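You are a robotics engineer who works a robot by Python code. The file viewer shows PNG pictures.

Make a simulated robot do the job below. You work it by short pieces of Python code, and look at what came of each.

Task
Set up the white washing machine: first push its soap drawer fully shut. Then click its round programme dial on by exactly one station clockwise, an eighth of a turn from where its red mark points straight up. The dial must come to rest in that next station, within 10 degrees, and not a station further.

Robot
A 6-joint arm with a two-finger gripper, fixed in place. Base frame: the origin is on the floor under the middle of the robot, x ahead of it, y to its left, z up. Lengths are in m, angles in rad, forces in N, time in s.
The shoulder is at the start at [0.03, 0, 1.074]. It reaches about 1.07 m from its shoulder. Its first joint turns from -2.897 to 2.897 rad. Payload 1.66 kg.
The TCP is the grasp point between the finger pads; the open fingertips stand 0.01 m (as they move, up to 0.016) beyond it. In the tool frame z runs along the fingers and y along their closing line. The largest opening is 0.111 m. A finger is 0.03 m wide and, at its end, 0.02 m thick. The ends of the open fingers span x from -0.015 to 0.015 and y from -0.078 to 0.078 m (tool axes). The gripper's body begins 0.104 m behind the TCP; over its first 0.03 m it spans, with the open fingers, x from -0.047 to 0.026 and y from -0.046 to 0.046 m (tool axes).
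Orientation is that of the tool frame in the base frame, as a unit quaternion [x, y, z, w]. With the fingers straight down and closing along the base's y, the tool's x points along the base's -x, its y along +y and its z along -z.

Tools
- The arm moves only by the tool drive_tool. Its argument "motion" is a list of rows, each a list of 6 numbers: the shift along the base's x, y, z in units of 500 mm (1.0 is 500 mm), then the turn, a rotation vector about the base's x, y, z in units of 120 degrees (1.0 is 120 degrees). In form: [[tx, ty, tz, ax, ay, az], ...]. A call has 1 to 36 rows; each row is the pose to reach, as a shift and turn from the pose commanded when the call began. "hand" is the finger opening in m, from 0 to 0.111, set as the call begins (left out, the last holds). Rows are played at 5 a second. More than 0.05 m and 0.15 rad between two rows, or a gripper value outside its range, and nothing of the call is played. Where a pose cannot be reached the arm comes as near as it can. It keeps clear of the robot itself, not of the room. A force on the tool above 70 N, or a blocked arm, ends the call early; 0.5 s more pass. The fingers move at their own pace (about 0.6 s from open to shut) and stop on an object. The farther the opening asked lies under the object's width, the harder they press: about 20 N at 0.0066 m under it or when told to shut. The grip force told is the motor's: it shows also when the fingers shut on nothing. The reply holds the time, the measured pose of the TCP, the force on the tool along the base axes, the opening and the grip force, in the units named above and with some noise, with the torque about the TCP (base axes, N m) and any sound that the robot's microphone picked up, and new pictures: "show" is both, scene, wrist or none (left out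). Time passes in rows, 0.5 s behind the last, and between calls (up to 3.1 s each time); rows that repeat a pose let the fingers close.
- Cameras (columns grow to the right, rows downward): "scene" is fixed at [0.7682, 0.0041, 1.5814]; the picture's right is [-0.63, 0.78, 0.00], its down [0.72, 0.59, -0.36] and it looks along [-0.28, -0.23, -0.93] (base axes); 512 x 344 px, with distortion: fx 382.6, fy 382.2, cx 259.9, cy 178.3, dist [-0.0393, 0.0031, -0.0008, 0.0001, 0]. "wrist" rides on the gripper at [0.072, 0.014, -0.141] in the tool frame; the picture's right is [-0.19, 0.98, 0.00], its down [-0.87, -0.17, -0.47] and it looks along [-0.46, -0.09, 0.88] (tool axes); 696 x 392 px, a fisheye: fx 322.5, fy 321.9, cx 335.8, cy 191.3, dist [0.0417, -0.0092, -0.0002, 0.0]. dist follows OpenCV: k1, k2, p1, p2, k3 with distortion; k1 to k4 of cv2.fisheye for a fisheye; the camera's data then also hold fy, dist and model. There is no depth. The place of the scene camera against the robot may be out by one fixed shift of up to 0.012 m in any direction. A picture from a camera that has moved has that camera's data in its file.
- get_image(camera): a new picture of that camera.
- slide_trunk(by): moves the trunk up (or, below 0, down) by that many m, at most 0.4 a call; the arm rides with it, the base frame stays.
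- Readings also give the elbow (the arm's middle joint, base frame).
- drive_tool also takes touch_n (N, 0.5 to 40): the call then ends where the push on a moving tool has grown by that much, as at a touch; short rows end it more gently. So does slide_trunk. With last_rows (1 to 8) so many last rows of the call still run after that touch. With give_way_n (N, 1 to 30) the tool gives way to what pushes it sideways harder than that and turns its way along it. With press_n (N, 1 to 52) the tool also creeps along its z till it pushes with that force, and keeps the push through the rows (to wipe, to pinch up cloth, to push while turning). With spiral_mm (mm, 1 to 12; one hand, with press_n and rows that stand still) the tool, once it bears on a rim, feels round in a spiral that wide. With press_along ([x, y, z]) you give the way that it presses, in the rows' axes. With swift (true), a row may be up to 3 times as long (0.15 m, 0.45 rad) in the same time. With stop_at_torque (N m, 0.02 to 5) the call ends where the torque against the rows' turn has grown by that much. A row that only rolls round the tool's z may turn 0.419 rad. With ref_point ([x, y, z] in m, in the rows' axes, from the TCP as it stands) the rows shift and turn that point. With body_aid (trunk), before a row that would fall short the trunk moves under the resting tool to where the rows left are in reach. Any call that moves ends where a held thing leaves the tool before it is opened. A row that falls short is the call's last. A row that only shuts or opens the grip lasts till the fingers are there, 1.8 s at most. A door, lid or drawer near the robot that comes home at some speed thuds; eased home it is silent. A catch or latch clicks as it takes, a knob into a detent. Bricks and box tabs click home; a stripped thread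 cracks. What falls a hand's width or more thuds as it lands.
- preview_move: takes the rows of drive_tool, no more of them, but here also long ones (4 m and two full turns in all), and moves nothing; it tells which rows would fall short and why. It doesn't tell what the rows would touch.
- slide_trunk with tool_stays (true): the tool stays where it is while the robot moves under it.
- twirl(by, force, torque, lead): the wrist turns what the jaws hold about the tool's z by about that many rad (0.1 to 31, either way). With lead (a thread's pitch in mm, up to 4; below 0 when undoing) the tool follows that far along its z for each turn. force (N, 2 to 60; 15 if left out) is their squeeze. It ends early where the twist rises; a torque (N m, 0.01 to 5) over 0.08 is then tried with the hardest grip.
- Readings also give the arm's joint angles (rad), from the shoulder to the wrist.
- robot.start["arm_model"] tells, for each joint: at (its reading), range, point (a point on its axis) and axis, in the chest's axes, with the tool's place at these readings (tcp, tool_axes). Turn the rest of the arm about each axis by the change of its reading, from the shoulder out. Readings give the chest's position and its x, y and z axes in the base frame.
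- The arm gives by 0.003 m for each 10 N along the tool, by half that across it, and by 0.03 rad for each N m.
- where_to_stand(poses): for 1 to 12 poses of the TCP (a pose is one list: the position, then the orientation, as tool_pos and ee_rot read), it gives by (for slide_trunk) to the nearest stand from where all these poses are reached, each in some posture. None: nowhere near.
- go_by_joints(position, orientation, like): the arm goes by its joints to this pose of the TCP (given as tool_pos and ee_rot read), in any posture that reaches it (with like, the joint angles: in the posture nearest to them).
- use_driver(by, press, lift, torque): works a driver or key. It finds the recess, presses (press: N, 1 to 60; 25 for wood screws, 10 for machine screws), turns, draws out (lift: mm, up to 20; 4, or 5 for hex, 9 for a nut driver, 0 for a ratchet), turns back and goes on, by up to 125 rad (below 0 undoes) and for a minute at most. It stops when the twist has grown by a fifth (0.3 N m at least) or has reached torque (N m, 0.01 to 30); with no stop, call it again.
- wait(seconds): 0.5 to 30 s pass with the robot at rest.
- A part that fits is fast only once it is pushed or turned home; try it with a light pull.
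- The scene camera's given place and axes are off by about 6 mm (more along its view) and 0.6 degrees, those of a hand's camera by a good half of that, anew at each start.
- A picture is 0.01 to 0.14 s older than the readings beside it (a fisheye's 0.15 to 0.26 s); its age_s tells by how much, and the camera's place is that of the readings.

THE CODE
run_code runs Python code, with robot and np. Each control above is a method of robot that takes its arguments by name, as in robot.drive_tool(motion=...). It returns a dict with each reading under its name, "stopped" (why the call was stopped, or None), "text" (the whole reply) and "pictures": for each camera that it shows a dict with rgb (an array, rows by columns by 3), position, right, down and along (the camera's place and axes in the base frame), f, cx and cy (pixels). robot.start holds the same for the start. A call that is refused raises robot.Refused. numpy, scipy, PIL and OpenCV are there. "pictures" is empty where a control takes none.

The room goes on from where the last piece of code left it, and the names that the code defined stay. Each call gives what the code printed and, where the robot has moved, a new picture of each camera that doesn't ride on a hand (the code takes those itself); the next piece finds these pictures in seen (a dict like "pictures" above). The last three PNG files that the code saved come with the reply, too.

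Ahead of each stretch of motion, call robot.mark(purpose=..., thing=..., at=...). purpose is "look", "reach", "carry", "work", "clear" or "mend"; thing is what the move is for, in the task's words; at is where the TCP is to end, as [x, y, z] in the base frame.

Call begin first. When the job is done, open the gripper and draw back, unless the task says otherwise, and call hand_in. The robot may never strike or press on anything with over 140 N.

Request:
begin()

```text
The code runs in /workdir/runs/start0.
clock: 0.0
tool_pos: [0.3034, -0.3144, 0.9327]
ee_rot: [0.001, 1.0, 0.0, 0.0]
contact_force: [-0.4, -0.2, 1.2]
ft_torque: [-0.01, 0.0, 0.01]
gripper_width: 0.1106
finger_force: 0.0
joint angles: [0.857, 0.229, 0.0, 2.407, 0.0, 1.571, -0.857]
elbow: [0.0848, -0.063, 1.4408]
trunk travel left (down, up): [-0.072, 0.518]
chest position: [0.0004, -0.0007, 1.0749]
chest axes: [[1.0, 0.0004, 0.0], [-0.0004, 1.0, 0.0], [0.0, 0.0, 1.0]]
at 0 s; pictures: scene
```

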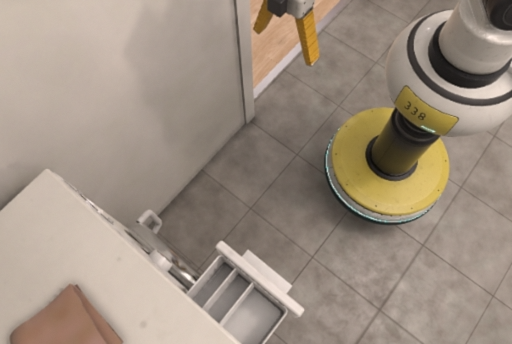

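```python
import cv2, json
from PIL import Image
print({k:v for k,v in robot.start.items() if k not in('pictures','text')})
s=robot.get_image(camera='scene'); w=robot.get_image(camera='wrist')
S0=s['pictures']['scene']; W0=w['pictures']['wrist']
for P in (S0,W0): print({k:v for k,v in P.items() if k!='rgb'})
Image.fromarray(S0['rgb']).resize((1536,1032),Image.BICUBIC).save('s.png')
Image.fromarray(W0['rgb']).resize((1392,784),Image.BICUBIC).save('w.png')
```

```text
{'stopped': None, 'clock': 0.0, 'tool_pos': [0.3034, -0.3144, 0.9327], 'ee_rot': [0.001, 1.0, 0.0, 0.0], 'contact_force': [-0.4, -0.2, 1.2], 'ft_torque': [-0.01, 0.0, 0.01], 'gripper_width': 0.1106, 'finger_force': 0.0, 'joint angles': [0.857, 0.229, 0.0, 2.407, 0.0, 1.571, -0.857], 'elbow': [0.0848, -0.063, 1.4408], 'trunk travel left (down, up)': [-0.072, 0.518], 'chest position': [0.0004, -0.0007, 1.0749], 'chest axes': [[1.0, 0.0004, 0.0], [-0.0004, 1.0, 0.0], [0.0, 0.0, 1.0]], 'arm_model': {'at': [0.85713, 0.22864, 0.0, 2.40629, 0.0, 1.5708, -0.85748], 'range': [[-2.86234, 2.86234], [-0.90757, 1.46608], [0.0, 0.0], [0.48869, 2.9147], [-2.86234, 2.86234], [-2.00713, 2.00713], [-3.00197, 3.00197]], 'point': [[0.03, 0.0, -0.1675], [0.03, 0.0, 0.0], [0.0467, -0.0192, 0.1094], [0.0855, -0.0641, 0.3647], [0.2373, -0.2394, 0.1084], [0.3028, -0.315, 0.1084], [0.3028, -0.315, 0.0434]], 'axis': [[0.0, 0.0, -1.0], [0.0, 0.0, 0.0], [0.0, 0.0, 0.0], [0.0, 0.0, 0.0], [0.6547, -0.7559, 0.0], [0.7559, 0.6547, -0.0001], [0.0, -0.0001, -1.0]], 'slides': [False, False, False, False, False, False, False], 'tcp': [0.3028, -0.315, -0.1415], 'tool_axes': [[-1.0, -0.0004, 0.0], [-0.0005, 1.0, -0.0001], [0.0, -0.0001, -1.0]]}}
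{'position': array([0.7682, 0.0041, 1.5814]), 'right': array([-0.6319,  0.775 ,  0.    ]), 'down': array([ 0.7222,  0.5888, -0.363 ]), 'along': array([-0.2813, -0.2294, -0.9318]), 'f': 382.6, 'cx': 259.9, 'cy': 178.3, 'fy': 382.2, 'dist': array([-0.0393,  0.0031, -0.0008,  0.0001,  0.    ]), 'model': 'radial', 'age_s': 0.118}
{'position': array([ 0.2315, -0.3013,  1.0735]), 'right': array([1.901e-01, 9.818e-01, 9.000e-04]), 'down': array([ 0.8658, -0.1681,  0.4714]), 'along': array([ 0.463 , -0.0889, -0.8819]), 'f': 322.5, 'cx': 335.8, 'cy': 191.3, 'fy': 321.9, 'dist': array([ 0.0417, -0.0092, -0.0002,  0.    ]), 'model': 'fisheye', 'age_s': 0.184}
at 0 s; pictures: s.png, w.png
```

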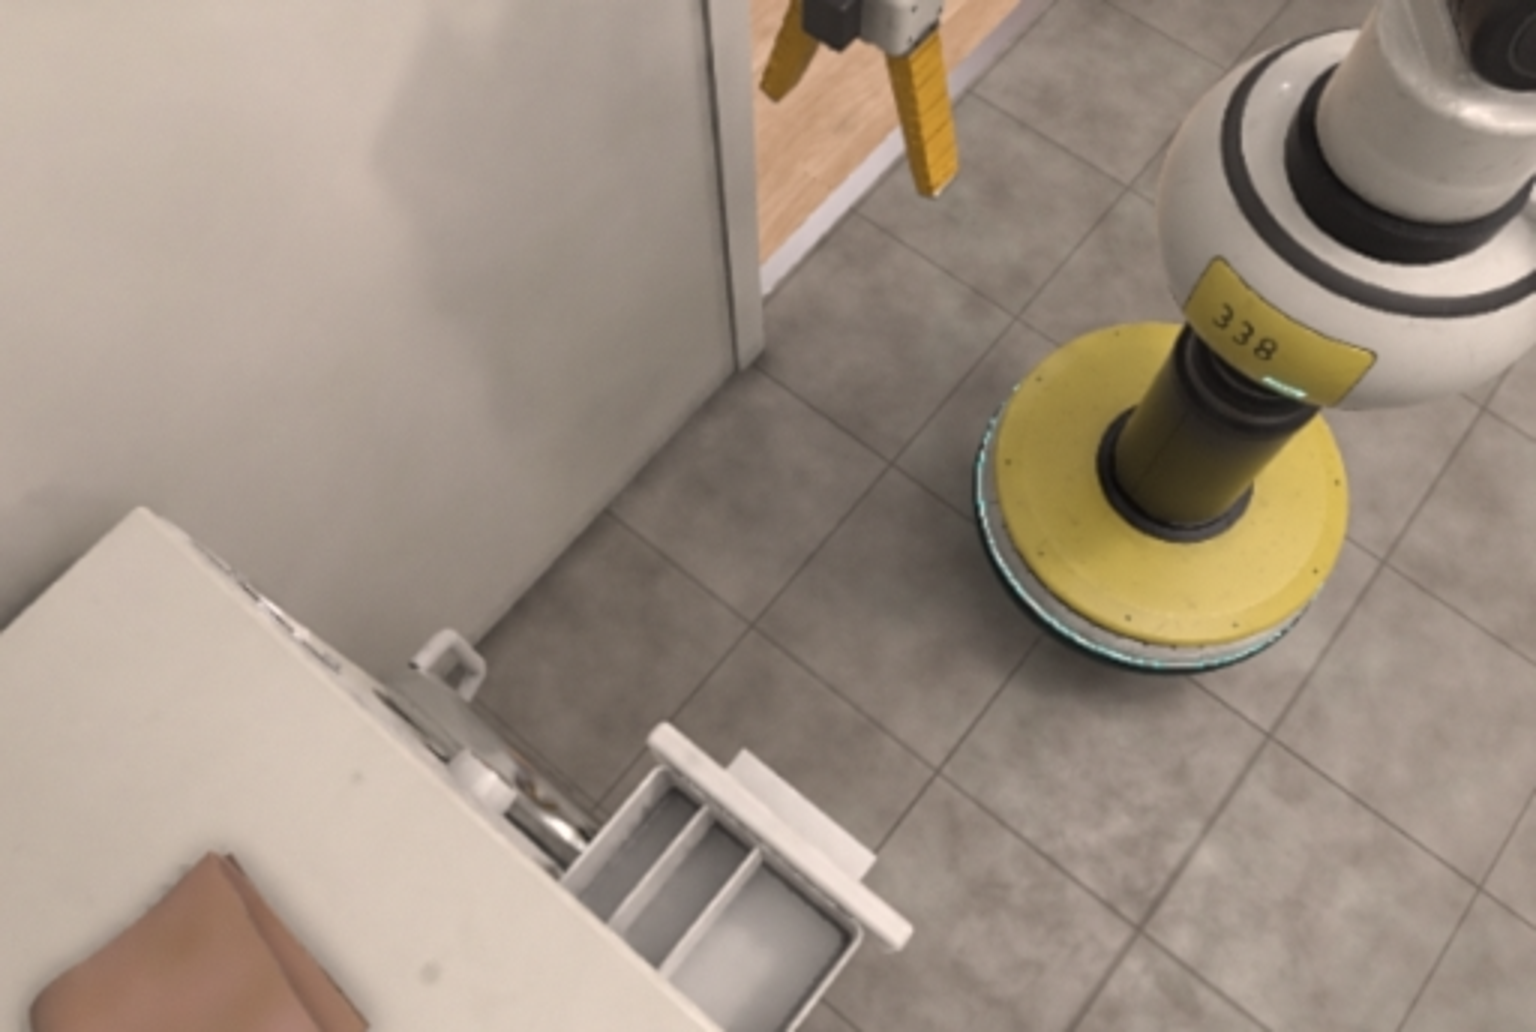

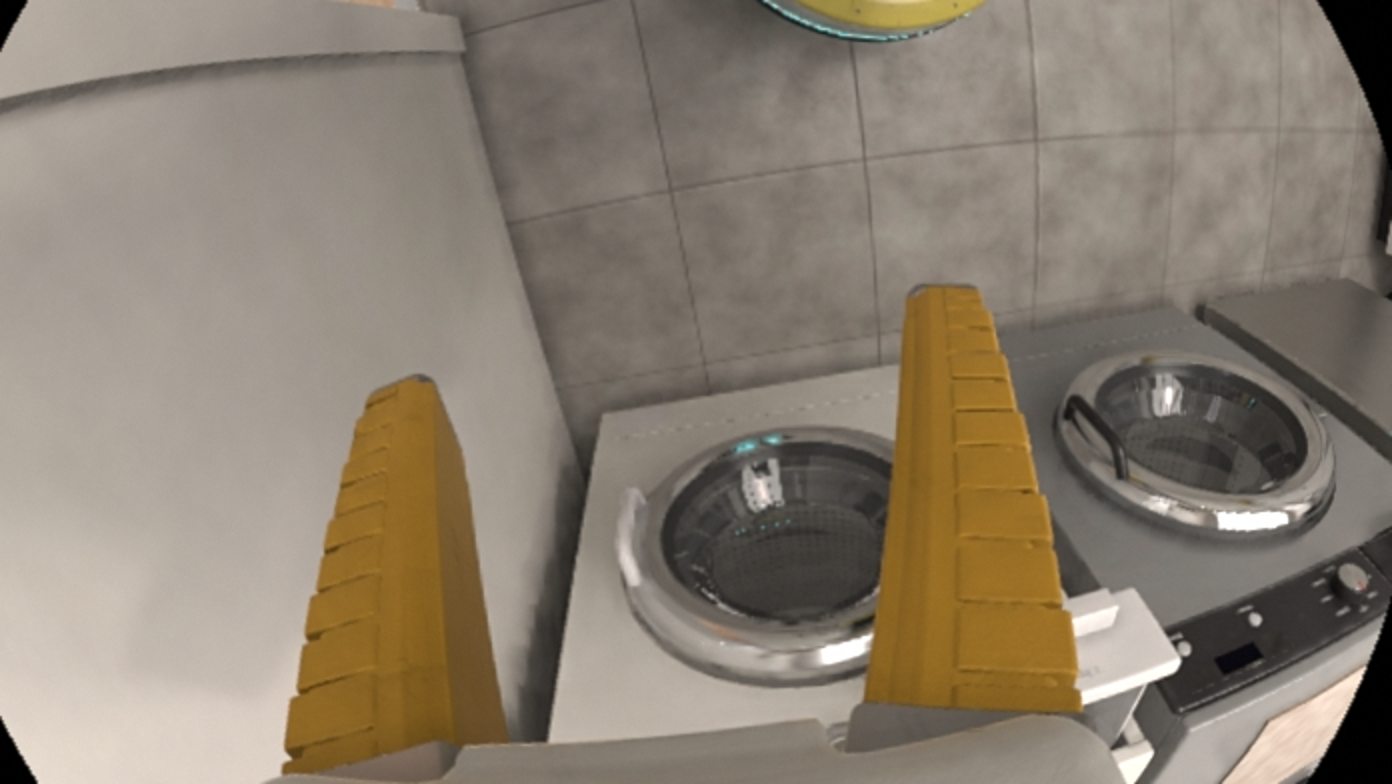

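```python
def ray(P,u,v):
    K=np.array([[P['f'],0,P['cx']],[0,P['fy'],P['cy']],[0,0,1.]])
    pt=np.array([[[u,v]]],float)
    if P['model']=='fisheye':
        x=(u-P['cx'])/P['f'];y=(v-P['cy'])/P['fy'];td=np.hypot(x,y);k=P['dist'];t=td
        for _ in range(30): t=td/(1+k[0]*t**2+k[1]*t**4+k[2]*t**6+k[3]*t**8)
        d=np.array([x/td*np.sin(t),y/td*np.sin(t),np.cos(t)])
    else:
        x,y=cv2.undistortPoints(pt,K,np.array(P['dist']))[0,0]; d=np.array([x,y,1])
    d=d[0]*P['right']+d[1]*P['down']+d[2]*P['along']
    return np.array(P['position']),d/np.linalg.norm(d)
def proj(P,X):
    d=np.array(X)-P['position'];x,y,z=d@P['right'],d@P['down'],d@P['along'];k=P['dist']
    if P['model']=='fisheye':
        r=np.hypot(x,y);t=np.arctan2(r,z);td=t*(1+k[0]*t**2+k[1]*t**4+k[2]*t**6+k[3]*t**8);a,b=x/r*td,y/r*td
    else:
        x/=z;y/=z;r2=x*x+y*y;f=1+k[0]*r2+k[1]*r2*r2
        a=x*f+2*k[2]*x*y+k[3]*(r2+2*x*x);b=y*f+k[2]*(r2+2*y*y)+2*k[3]*x*y
    return np.array([P['f']*a+P['cx'],P['fy']*b+P['cy']])
def hit(P,u,v,ax,val):
    o,d=ray(P,u,v);return o+d*(val-o[ax])/d[ax]
def tri(*obs):
    A=np.zeros((3,3));b=np.zeros(3);R=[ray(*o) for o in obs]
    for o,d in R: M=np.eye(3)-np.outer(d,d);A+=M;b+=M@o
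    X=np.linalg.solve(A,b)
    return X.round(4),[round(np.linalg.norm(np.cross(X-o,d)),4) for o,d in R]
def crop(P,x0,y0,x1,y1,sc,name):
    im=Image.fromarray(P['rgb'][y0:y1,x0:x1]).resize(((x1-x0)*sc,(y1-y0)*sc),Image.BICUBIC);im.save(name)
crop(S0,120,190,320,344,7,'a.png'); crop(W0,510,270,640,392,9,'b.png')
print('floor', hit(W0,301,207,2,0), hit(W0,448,182,2,0))
print('wall floor', hit(S0,245,124,2,0), hit(S0,160,214,2,0),hit(W0,232,28,2,0),hit(W0,280,205,2,0))
for z in (.8,.85,.9):
    print(z,[hit(S0,u/3,v/3,2,z).round(3) for u,v in [(143,507),(720,1030),(650,738),(666,722),(912,928),(897,948),(483,780)]])
```

```text
floor [ 0.83742602 -0.5556557   0.        ] [0.83752617 0.02279399 0.        ]
wall floor [ 0.12261322 -0.61267962  0.        ] [ 0.68953383 -0.61351427  0.        ] [ 0.14000466 -0.62566516  0.        ] [ 0.81320553 -0.63461656  0.        ]
0.8 [array([ 0.816, -0.571,  0.8  ]), array([ 0.816, -0.006,  0.8  ]), array([ 0.704, -0.163,  0.8  ]), array([ 0.689, -0.161,  0.8  ]), array([0.69 , 0.051, 0.8  ]), array([0.706, 0.051, 0.8  ]), array([ 0.798, -0.231,  0.8  ])]
0.85 [array([ 0.813, -0.534,  0.85 ]), array([ 0.813, -0.005,  0.85 ]), array([ 0.708, -0.152,  0.85 ]), array([ 0.694, -0.151,  0.85 ]), array([0.695, 0.048, 0.85 ]), array([0.71 , 0.048, 0.85 ]), array([ 0.796, -0.216,  0.85 ])]
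0.9 [array([ 0.81 , -0.497,  0.9  ]), array([ 0.81 , -0.004,  0.9  ]), array([ 0.712, -0.141,  0.9  ]), array([ 0.699, -0.14 ,  0.9  ]), array([0.7  , 0.045, 0.9  ]), array([0.714, 0.045, 0.9  ]), array([ 0.794, -0.201,  0.9  ])]
at 0 s; pictures: a.png, b.png
```

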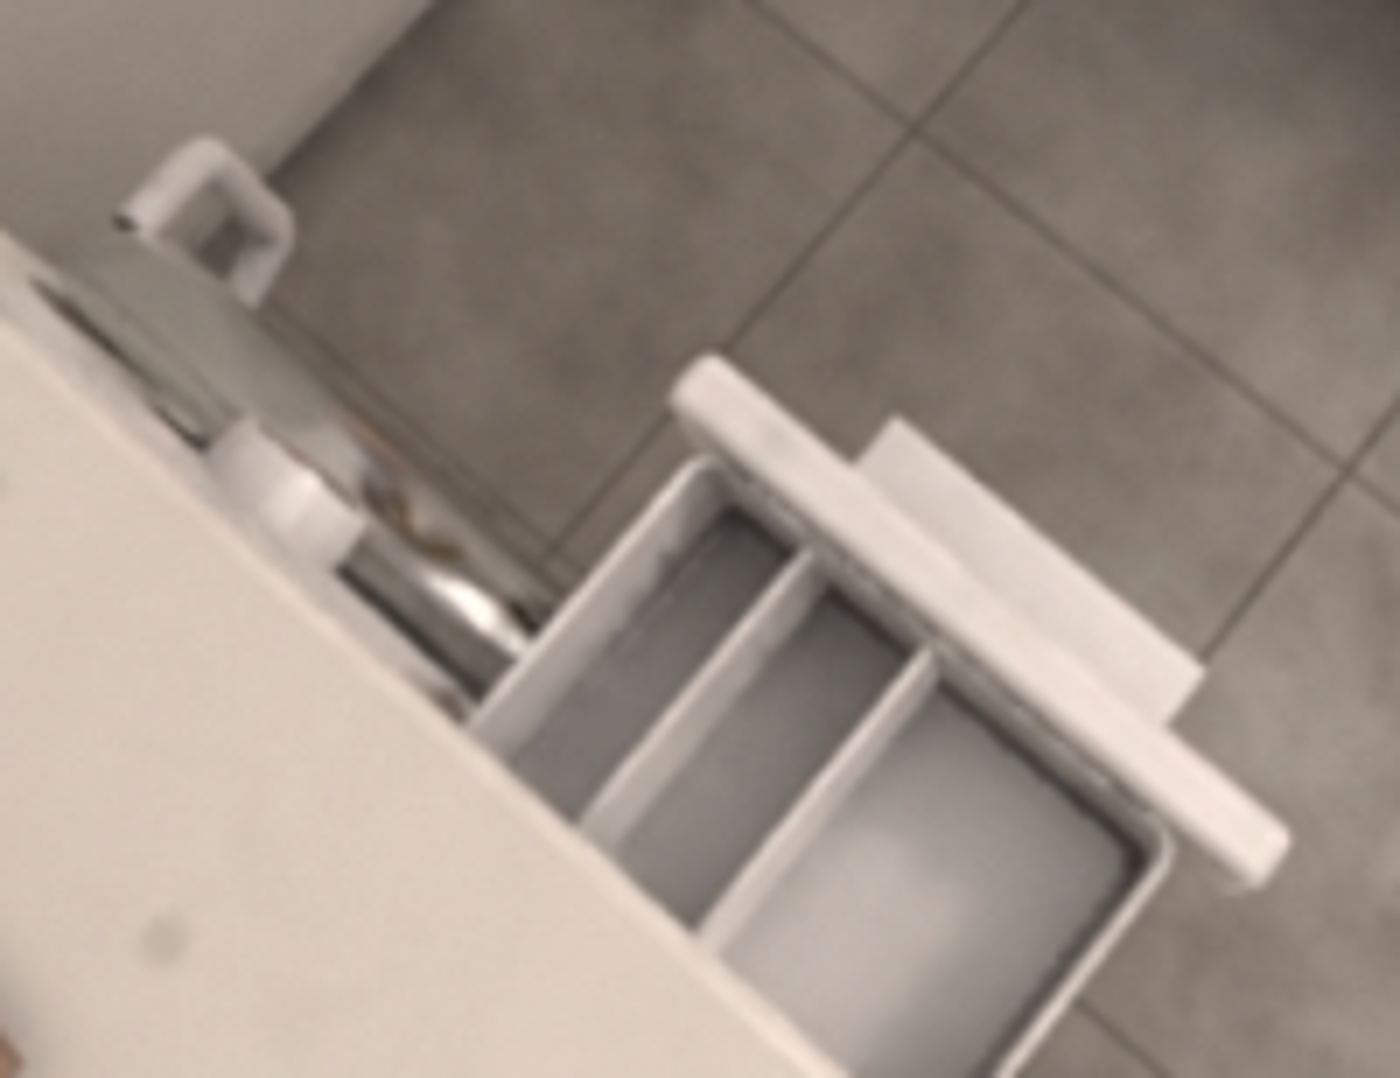

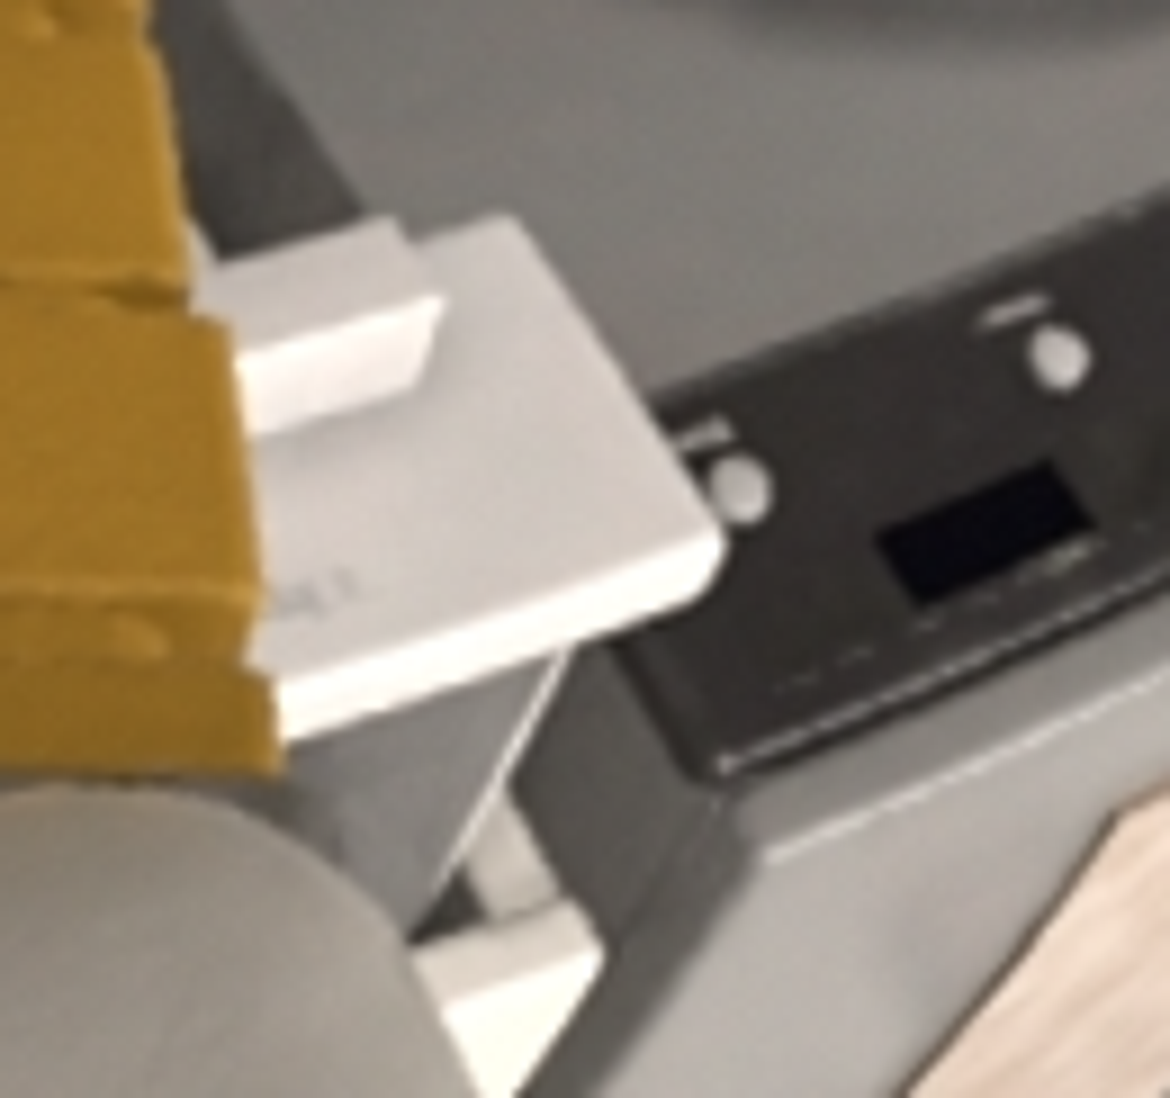

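```python
sa=lambda u,v:(S0,120+(u+.5)/7-.5,190+(v+.5)/7-.5)
wb=lambda u,v:(W0,510+(u+.5)/9-.5,270+(v+.5)/9-.5)
print('front top left',tri(sa(1292,832),wb(718,528)))
print('handle top left',tri(sa(1206,672),wb(445,295)))
X,_=tri(sa(1292,832),wb(718,528)); H,_=tri(sa(1206,672),wb(445,295))
print('front bottom',hit(*wb(510,212),0,X[0]))
print('handle bottom',hit(*wb(390,217),0,H[0]))
print('handle right',hit(*sa(897,415),2,H[2]),'front right',hit(*sa(712,350),2,X[2]))
print('top corner',hit(*wb(603,950),0,.815))
print('dial',[hit(*sa(u,v),2,.78) for u,v in[(248,415),(368,520),(335,565),(210,455)]])
from scipy.spatial.transform import Rotation as R
for nm,M in (('camdown',np.array([[0,0,-1],[0,1,0],[1,0,0]]).T),('camup',np.array([[0,0,1],[0,-1,0],[1,0,0]]).T)):
    q=list(R.from_matrix(M).as_quat())
    print(nm,q,robot.where_to_stand(poses=[[.6,-.05,.78]+q,[.8,-.05,.78]+q,[.8,-.23,.78]+q])['text'])
print(robot.preview_move(motion=[[.3/.5,.26/.5,-.15/.5,0,-.75,0]])['text'])
```

```text
front top left (array([0.6944, 0.0441, 0.8253]), [np.float64(0.0056), np.float64(0.0056)])
handle top left (array([0.6683, 0.0011, 0.7707]), [np.float64(0.0049), np.float64(0.0049)])
front bottom [0.6944     0.03773768 0.73923893]
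handle bottom [ 0.6683     -0.00569207  0.75053852]
handle right [ 0.6646696  -0.11376413  0.7707    ] front right [ 0.69074949 -0.15869984  0.8253    ]
top corner [0.815      0.04246878 0.85182842]
dial [array([ 0.78967897, -0.26349724,  0.78      ]), array([ 0.78934759, -0.21377162,  0.78      ]), array([ 0.80510988, -0.21218611,  0.78      ]), array([ 0.80555646, -0.26383427,  0.78      ])]
camdown [np.float64(0.0), np.float64(0.7071067811865475), np.float64(0.0), np.float64(0.7071067811865475)] by: None
camup [np.float64(0.7071067811865475), np.float64(0.0), np.float64(0.7071067811865475), np.float64(0.0)] by: None
would fall short: row 1 (row 1: joint 3 at its end (1 is at the shoulder); short by 0.26 m and 0.96 rad; no clear posture reaches the last pose from here; with body_aid the robot looks for a place from which the rows are in reach)
at 0 s; pictures: scene
```

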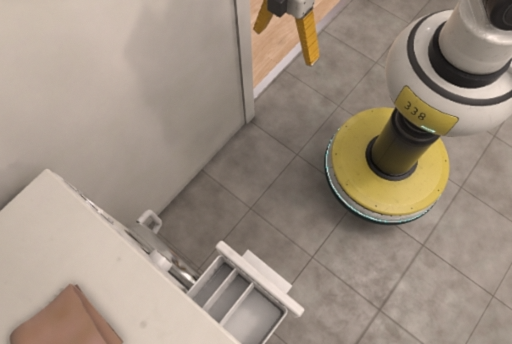

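```python
def ori(p,roll=0):
    p=np.radians(p);z=np.array([np.cos(p),0,-np.sin(p)]);y=np.array([0,1.,0]);x=np.cross(y,z)
    return R.from_rotvec([np.radians(roll),0,0])*R.from_matrix(np.array([x,y,z]).T)
def ik(P,Rr,zc):
    w=np.array(P)-.25*Rr.as_matrix()[:,2]-[.03,0,zc];r=np.hypot(*w[:2])-.1;z=w[2];d=np.hypot(r,z);a=np.arctan2(r,z);l1,l2=.3744,.3456
    return np.round([a-np.arccos((l1*l1+d*d-l2*l2)/2/l1/d),a+np.arccos((l2*l2+d*d-l1*l1)/2/l2/d)],3)
for P,p,ro in [((.645,-.056,.805),42,0),((.79,-.056,.805),42,0),((.74,-.235,.785),12,0),((.795,-.235,.785),10,0),((.795,-.235,.785),10,45),((.795,-.235,.785),0,0),((.76,-.235,.785),0,0)]:
    print(P,p,ro,ik(P,ori(p,ro),1.075),ik(P,ori(p,ro),1.005),robot.where_to_stand(poses=[list(P)+[float(x) for x in ori(p,ro).as_quat()]])['text'])
```

```text
(0.645, -0.056, 0.805) 42 0 [0.875 3.01 ] [0.656 2.834] by: None
(0.79, -0.056, 0.805) 42 0 [0.999 2.654] [0.839 2.53 ] by: 0.0
(0.74, -0.235, 0.785) 12 0 [1.295 2.964] [1.109 2.89 ] by: None
(0.795, -0.235, 0.785) 10 0 [1.348 2.835] [1.171 2.773] by: 0.0
(0.795, -0.235, 0.785) 10 45 [1.391 2.804] [1.216 2.75 ] by: 0.0
(0.795, -0.235, 0.785) 0 0 [1.457 2.866] [1.277 2.825] by: 0.0
(0.76, -0.235, 0.785) 0 0 [1.438 2.957] [1.254 2.912] by: None
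at 0 s; pictures: scene
```

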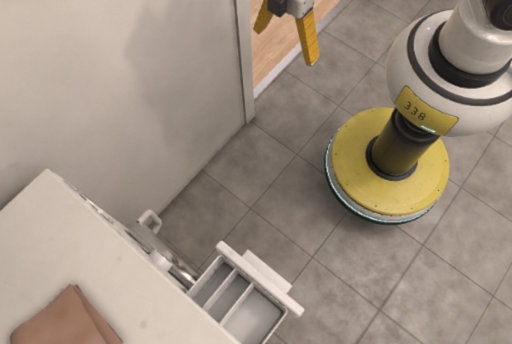

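```python
cur=[np.array(robot.start['tool_pos']),R.from_quat(robot.start['ee_rot'])]
def row(P,Rr,c=None):
    c=c or cur
    return [float(x) for x in list((np.array(P)-c[0])/.5)+list((Rr*c[1].inv()).as_rotvec()/np.radians(120))]
for P,p in [((.645,-.056,.805),42),((.65,-.056,.805),50),((.65,-.056,.805),55),((.65,-.056,.805),60),((.74,-.235,.785),12),((.74,-.235,.795),18),((.75,-.235,.79),15)]:
    print(P,p,ik(P,ori(p),1.075),ik(P,ori(p),1.005),robot.preview_move(motion=[row(P,ori(p))])['text'])
```

```text
(0.645, -0.056, 0.805) 42 [0.875 3.01 ] [0.656 2.834] would fall short: row 1 (row 1: joint 3 at its end (1 is at the shoulder); short by 0.108 m and 0.209 rad; the last pose is in reach with the trunk moved by -0.05 m; with body_aid the robot looks for a place from which the rows are in reach)
(0.65, -0.056, 0.805) 50 [0.82  2.881] [0.619 2.707] every row is in reach
(0.65, -0.056, 0.805) 55 [0.797 2.811] [0.606 2.639] every row is in reach
(0.65, -0.056, 0.805) 60 [0.784 2.744] [0.604 2.575] every row is in reach
(0.74, -0.235, 0.785) 12 [1.295 2.964] [1.109 2.89 ] would fall short: row 1 (row 1: joint 3 at its end (1 is at the shoulder); short by 0.161 m and 0.471 rad; the last pose is in reach with the trunk moved by -0.05 m; with body_aid the robot looks for a place from which the rows are in reach)
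(0.74, -0.235, 0.795) 18 [1.205 2.914] [1.021 2.823] would fall short: row 1 (row 1: joint 3 at its end (1 is at the shoulder); short by 0.081 m and 0.227 rad; another posture of the arm reaches the last pose; with body_aid the robot looks for a place from which the rows are in reach)
(0.75, -0.235, 0.79) 15 [1.254 2.916] [1.072 2.835] would fall short: row 1 (row 1: joint 3 at its end (1 is at the shoulder); short by 0.119 m and 0.332 rad; another posture of the arm reaches the last pose; with body_aid the robot looks for a place from which the rows are in reach)
at 0 s; pictures: scene
```

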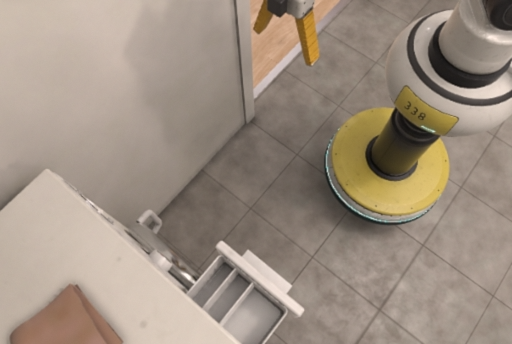

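```python
from scipy.spatial.transform import Slerp
def path(P,Rr,n,c=None,ease=True):
    c=c or cur;sl=Slerp([0,1],R.concatenate([c[1],Rr]));out=[]
    for i in range(1,n+1):
        t=i/n
        if ease:t=.5*t+.5*(3*t*t-2*t**3)
        out.append((c[0]+(np.array(P)-c[0])*t,sl(min(t,1))))
    return out
def go(ps,check=True,**k):
    global cur
    rows=[row(*p) for p in ps]
    if check:
        t=robot.preview_move(motion=rows)['text']
        if 'every row' not in t: print(t);return None
    r=robot.drive_tool(motion=rows,**k);print(r['text'])
    cur=[np.array(ps[-1][0]),ps[-1][1]] if not r['stopped'] else [np.array(r['tool_pos']),R.from_quat(r['ee_rot'])]
    return r
T=[.645,-.056,.806]
robot.mark(purpose='reach',thing='soap drawer',at=T)
r=robot.slide_trunk(by=-.065);print(r['text'])
cur=[np.array(r['tool_pos']),R.from_quat(r['ee_rot'])]
r=go(path(T,ori(43),13),hand=0.0)
if r:
    W1=robot.get_image(camera='wrist')['pictures']['wrist']
    Image.fromarray(W1['rgb']).resize((1392,784),Image.BICUBIC).save('w.png')
```

```text
clock: 1.4
tool_pos: [0.3026, -0.3153, 0.8679]
ee_rot: [0.001, 1.0, 0.0, 0.0]
contact_force: [0.1, 0.1, -0.6]
ft_torque: [0.0, 0.0, 0.01]
gripper_width: 0.1106
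finger_force: 0.1
joint angles: [0.857, 0.229, 0.0, 2.407, 0.0, 1.571, -0.859]
elbow: [0.0846, -0.064, 1.3742]
trunk travel left (down, up): [-0.007, 0.583]
chest position: [-0.0004, 0.0006, 1.0096]
chest axes: [[1.0, 0.0, -0.0001], [0.0, 1.0, 0.0001], [0.0001, -0.0001, 1.0]]
clock: 4.4
tool_pos: [0.6451, -0.0573, 0.805]
ee_rot: [0.0, 0.918, -0.002, 0.397]
contact_force: [-0.6, -0.1, -0.5]
ft_torque: [-0.03, -0.01, 0.0]
gripper_width: 0.0001
finger_force: 15.7
joint angles: [0.126, 0.665, 0.0, 2.829, 0.126, 0.763, -0.18]
elbow: [0.2591, -0.0306, 1.3033]
joints allow a turn about the tool's z of: [3.142, -2.793]
trunk travel left (down, up): [-0.007, 0.583]
chest position: [-0.0007, 0.0006, 1.0096]
chest axes: [[1.0, 0.0, 0.0002], [0.0, 1.0, 0.0001], [-0.0002, -0.0001, 1.0]]
at 4 s; pictures: scene, w.png
```

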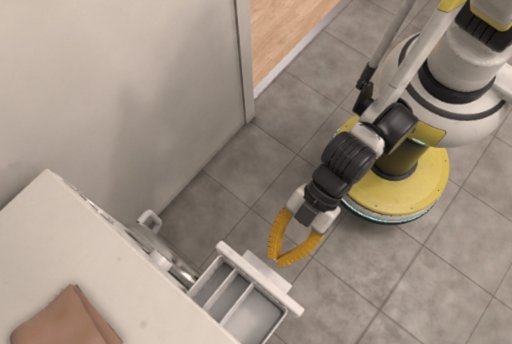

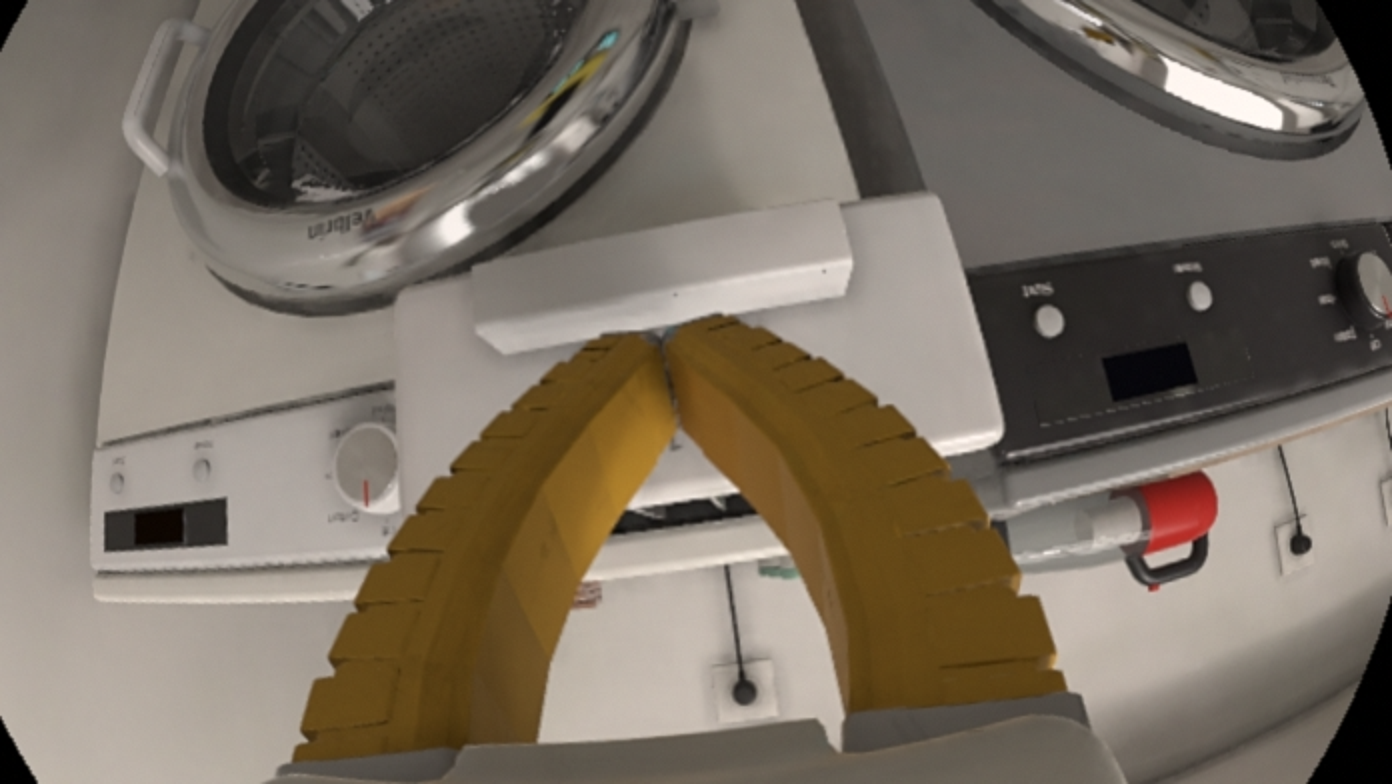

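```python
w1=lambda u,v:(W1,(u+.5)/2-.5,(v+.5)/2-.5)
print('handle top left',tri(sa(1206,672),wb(445,295),w1(853,263)),tri(wb(445,295),w1(853,263)))
print('handle top right',tri(sa(897,415),w1(475,327)))
print('front top left',tri(sa(1292,832),wb(718,528),w1(1003,433)),tri(wb(718,528),w1(1003,433)))
print('front bot left',tri(wb(510,212),w1(938,191)))
print('dial',tri(sa(308,467),w1(365,465)))
S1=seen['scene']
print(proj(S1,r['tool_pos']))
crop(S1,200,200,340,330,8,'a.png');crop(W1,140,185,220,280,10,'b.png')
```

```text
handle top left (array([6.684e-01, 7.000e-04, 7.716e-01]), [np.float64(0.0053), np.float64(0.0047), np.float64(0.0009)]) (array([0.6773, 0.0016, 0.7672]), [np.float64(0.0012), np.float64(0.0012)])
handle top right (array([ 0.6646, -0.1145,  0.7728]), [np.float64(0.0011), np.float64(0.0011)])
front top left (array([0.6944, 0.0436, 0.8263]), [np.float64(0.0058), np.float64(0.0054), np.float64(0.001)]) (array([0.6983, 0.0424, 0.8253]), [np.float64(0.0025), np.float64(0.0025)])
front bot left (array([0.7143, 0.0526, 0.7257]), [np.float64(0.0009), np.float64(0.0009)])
dial (array([ 0.7889, -0.2384,  0.7829]), [np.float64(0.0008), np.float64(0.0008)])
[274.83660926 255.73334581]
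at 4 s; pictures: a.png, b.png
```

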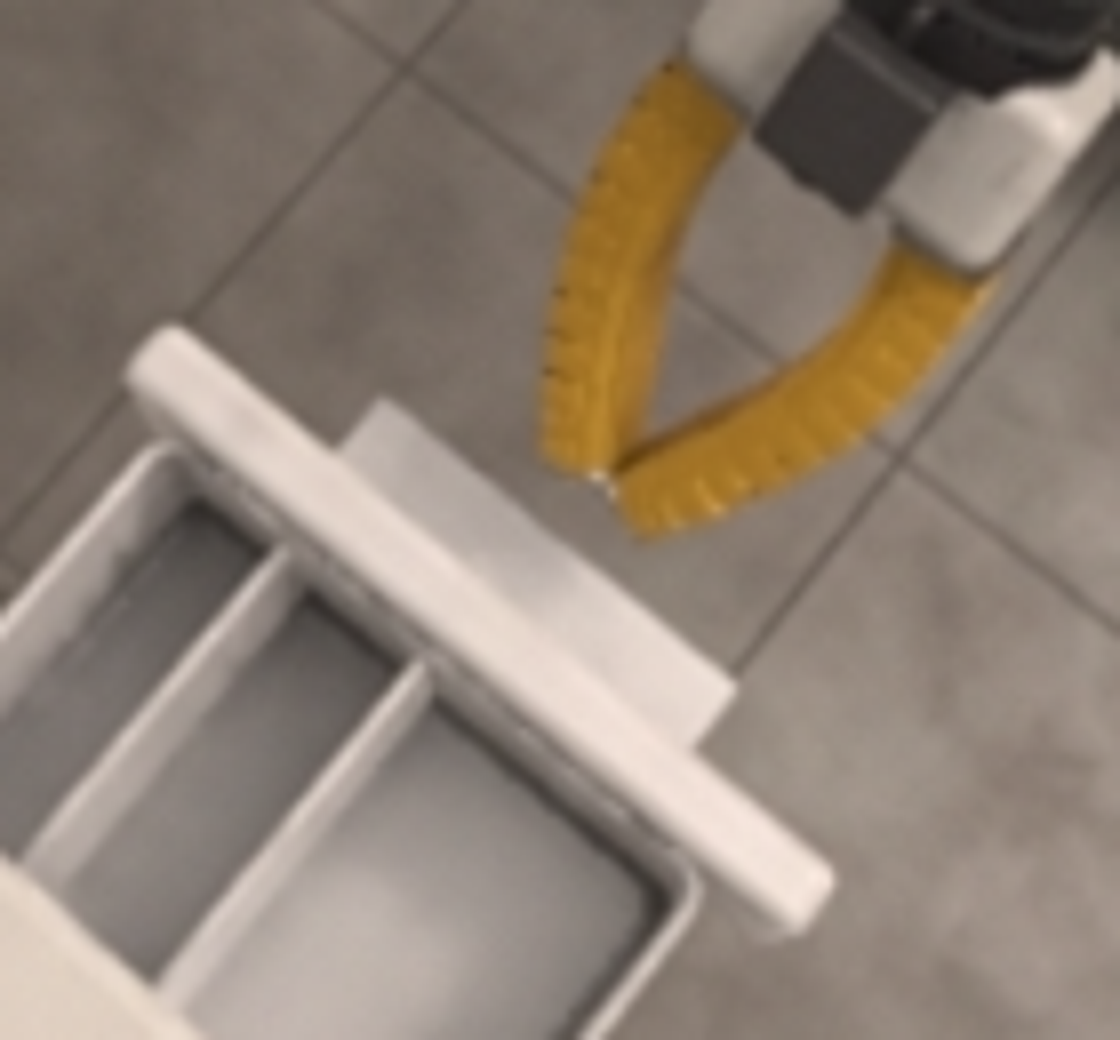

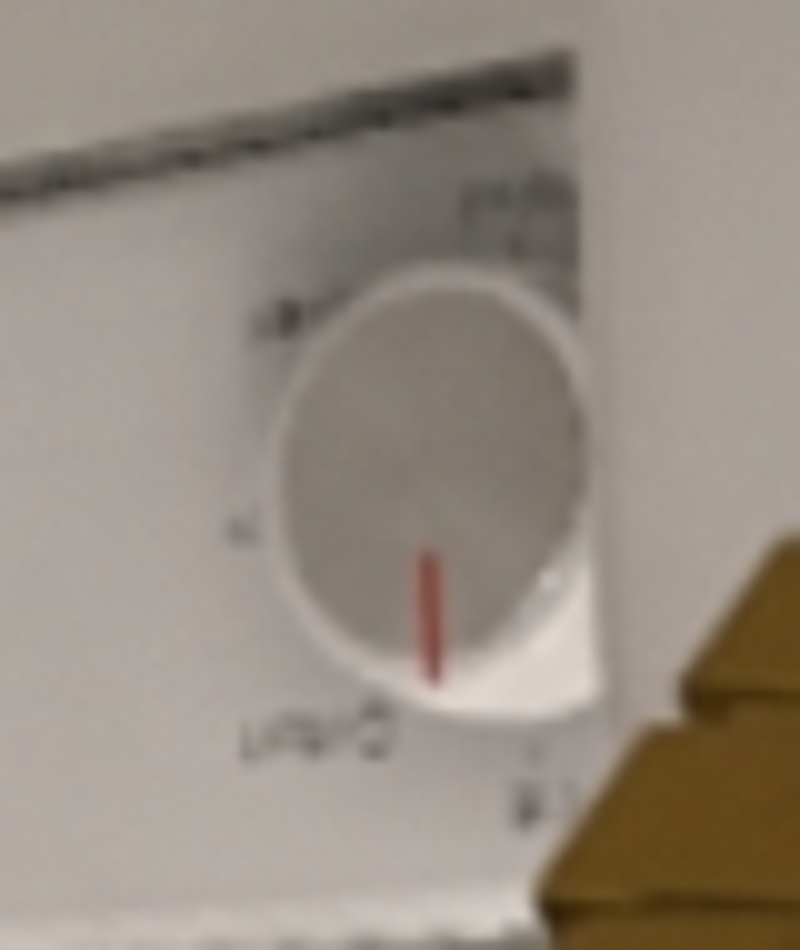

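```python
T=[.803,-.056,.801]
robot.mark(purpose='work',thing='soap drawer',at=[.785,-.056,.801])
r=go(path(T,ori(38),30,ease=False),touch_n=18)
W2=robot.get_image(camera='wrist')['pictures']['wrist']
S2=robot.get_image(camera='scene')['pictures']['scene']
Image.fromarray(W2['rgb']).resize((1392,784),Image.BICUBIC).save('w.png')
crop(S2,120,190,320,344,7,'a.png')
```

```text
clock: 11.0
tool_pos: [0.7998, -0.0542, 0.8012]
ee_rot: [0.0, 0.899, 0.0, 0.438]
contact_force: [-9.7, -0.8, -0.1]
ft_torque: [-0.06, 0.0, -0.03]
gripper_width: 0.0001
finger_force: 14.9
joint angles: [0.096, 0.888, 0.0, 2.574, 0.119, 0.67, -0.152]
elbow: [0.3221, -0.0316, 1.2455]
joints allow a turn about the tool's z of: [3.142, -2.793]
trunk travel left (down, up): [-0.007, 0.583]
chest position: [-0.0008, 0.0006, 1.0095]
chest axes: [[1.0, 0.0, 0.0003], [0.0, 1.0, 0.0001], [-0.0003, -0.0001, 1.0]]
heard: click
at 11 s; pictures: scene, w.png, a.png
```

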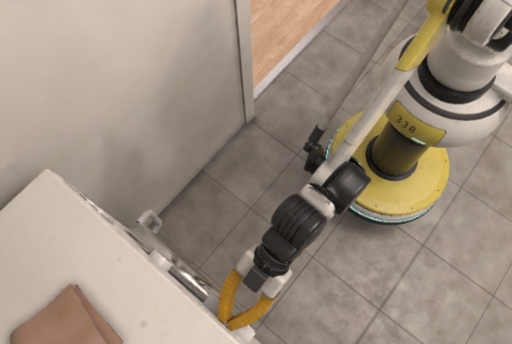

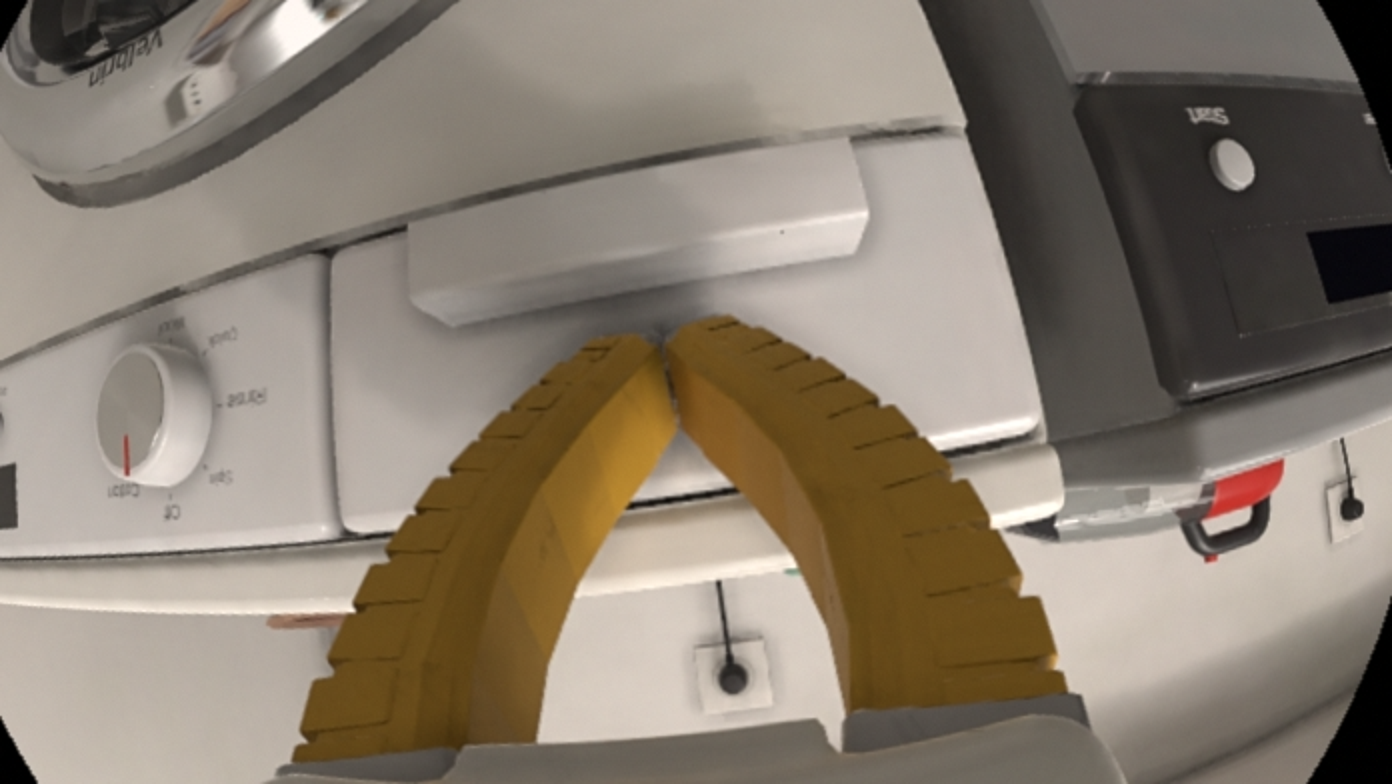

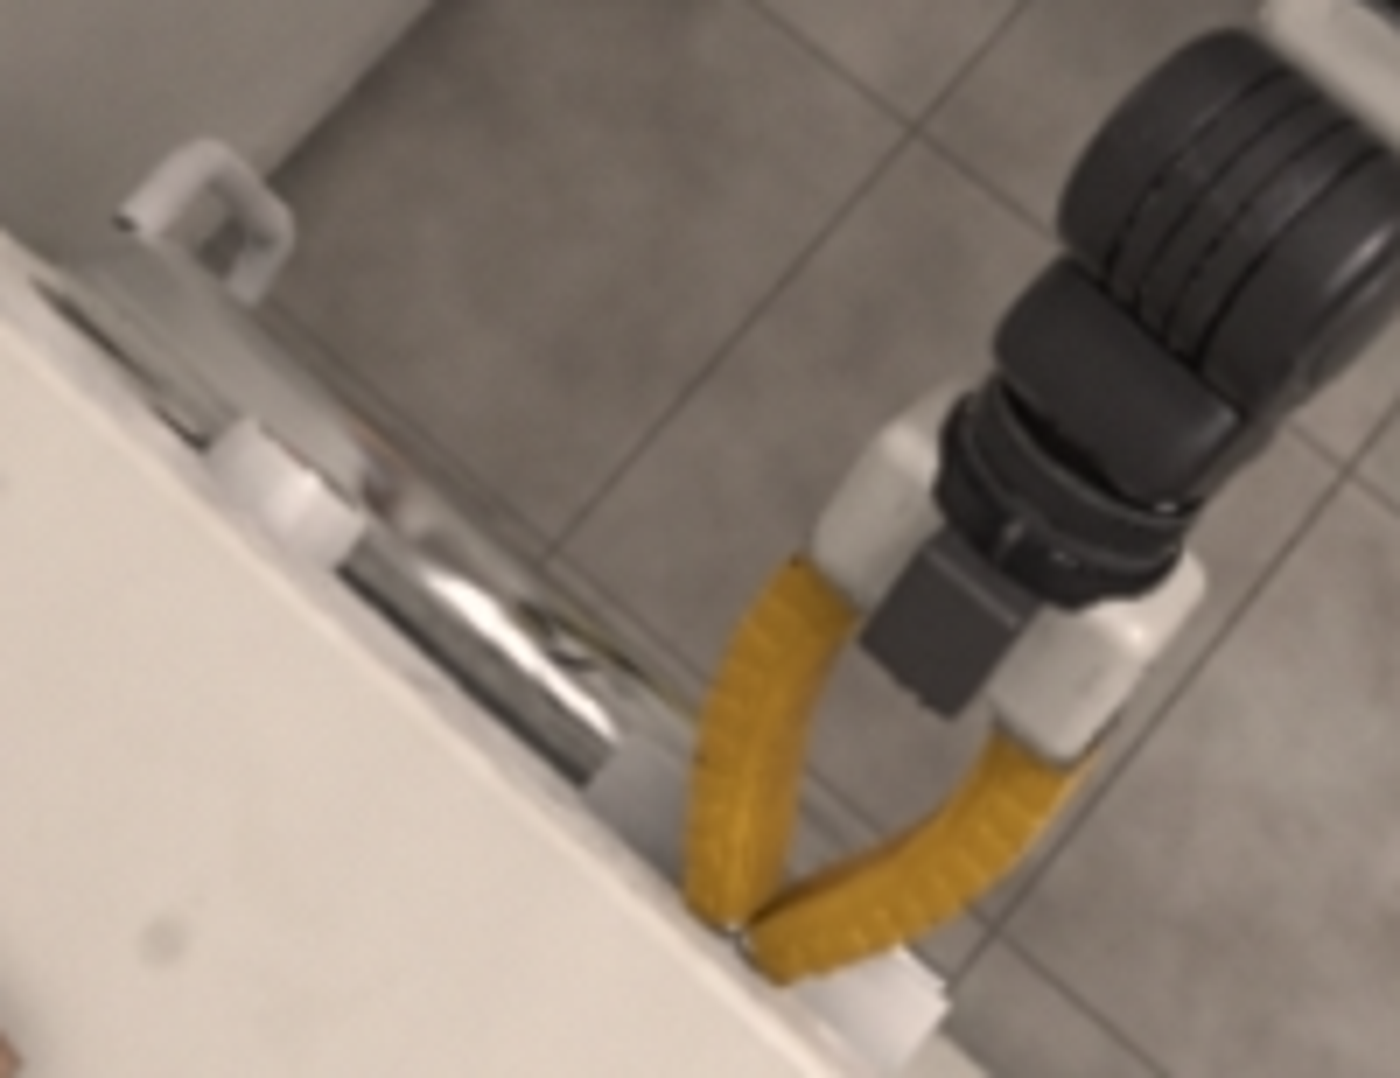

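```python
def rect(P,x,yc,zc,half=.05,n=700):
    ys=yc+half-(np.arange(n)+.5)*2*half/n; zs=zc+half-(np.arange(n)+.5)*2*half/n
    Y,Z=np.meshgrid(ys,zs);D=np.stack([np.full_like(Y,x),Y,Z],-1)-P['position']
    a,b,c=D@P['right'],D@P['down'],D@P['along'];k=P['dist'];rr=np.hypot(a,b);t=np.arctan2(rr,c);td=t*(1+k[0]*t**2+k[1]*t**4+k[2]*t**6)
    return cv2.remap(P['rgb'],(P['f']*a/rr*td+P['cx']).astype('f4'),(P['fy']*b/rr*td+P['cy']).astype('f4'),cv2.INTER_CUBIC)
def redc(P,x0,y0,x1,y1):
    im=P['rgb'][y0:y1,x0:x1].astype(float);m=np.clip(im[...,0]-im[...,1]-18,0,None);v,u=np.mgrid[y0:y1,x0:x1]
    return (P,(m*u).sum()/m.sum(),(m*v).sum()/m.sum())
a=redc(W1,175,235,192,258);b=redc(W2,55,212,72,242);print(a[1:],b[1:]);M,e=tri(a,b);print(M,e)
Image.fromarray(np.hstack([rect(W1,M[0],-.238,.782),rect(W2,M[0],-.238,.782)])).save('a.png')
crop(W2,30,150,140,270,9,'b.png')
print('Off tick',tri((W1,140+53.5-.5,185+75.2-.5),(W2,170.5/2-.25,497/2-.25)))
```

```text
(np.float64(182.56625258799173), np.float64(246.21635610766046)) (np.float64(62.753988245172124), np.float64(227.77371956339212))
[ 0.7932 -0.2423  0.7977] [np.float64(0.0003), np.float64(0.0003)]
Off tick (array([ 0.814 , -0.2428,  0.811 ]), [np.float64(0.0004), np.float64(0.0004)])
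at 11 s; pictures: a.png, b.png
```

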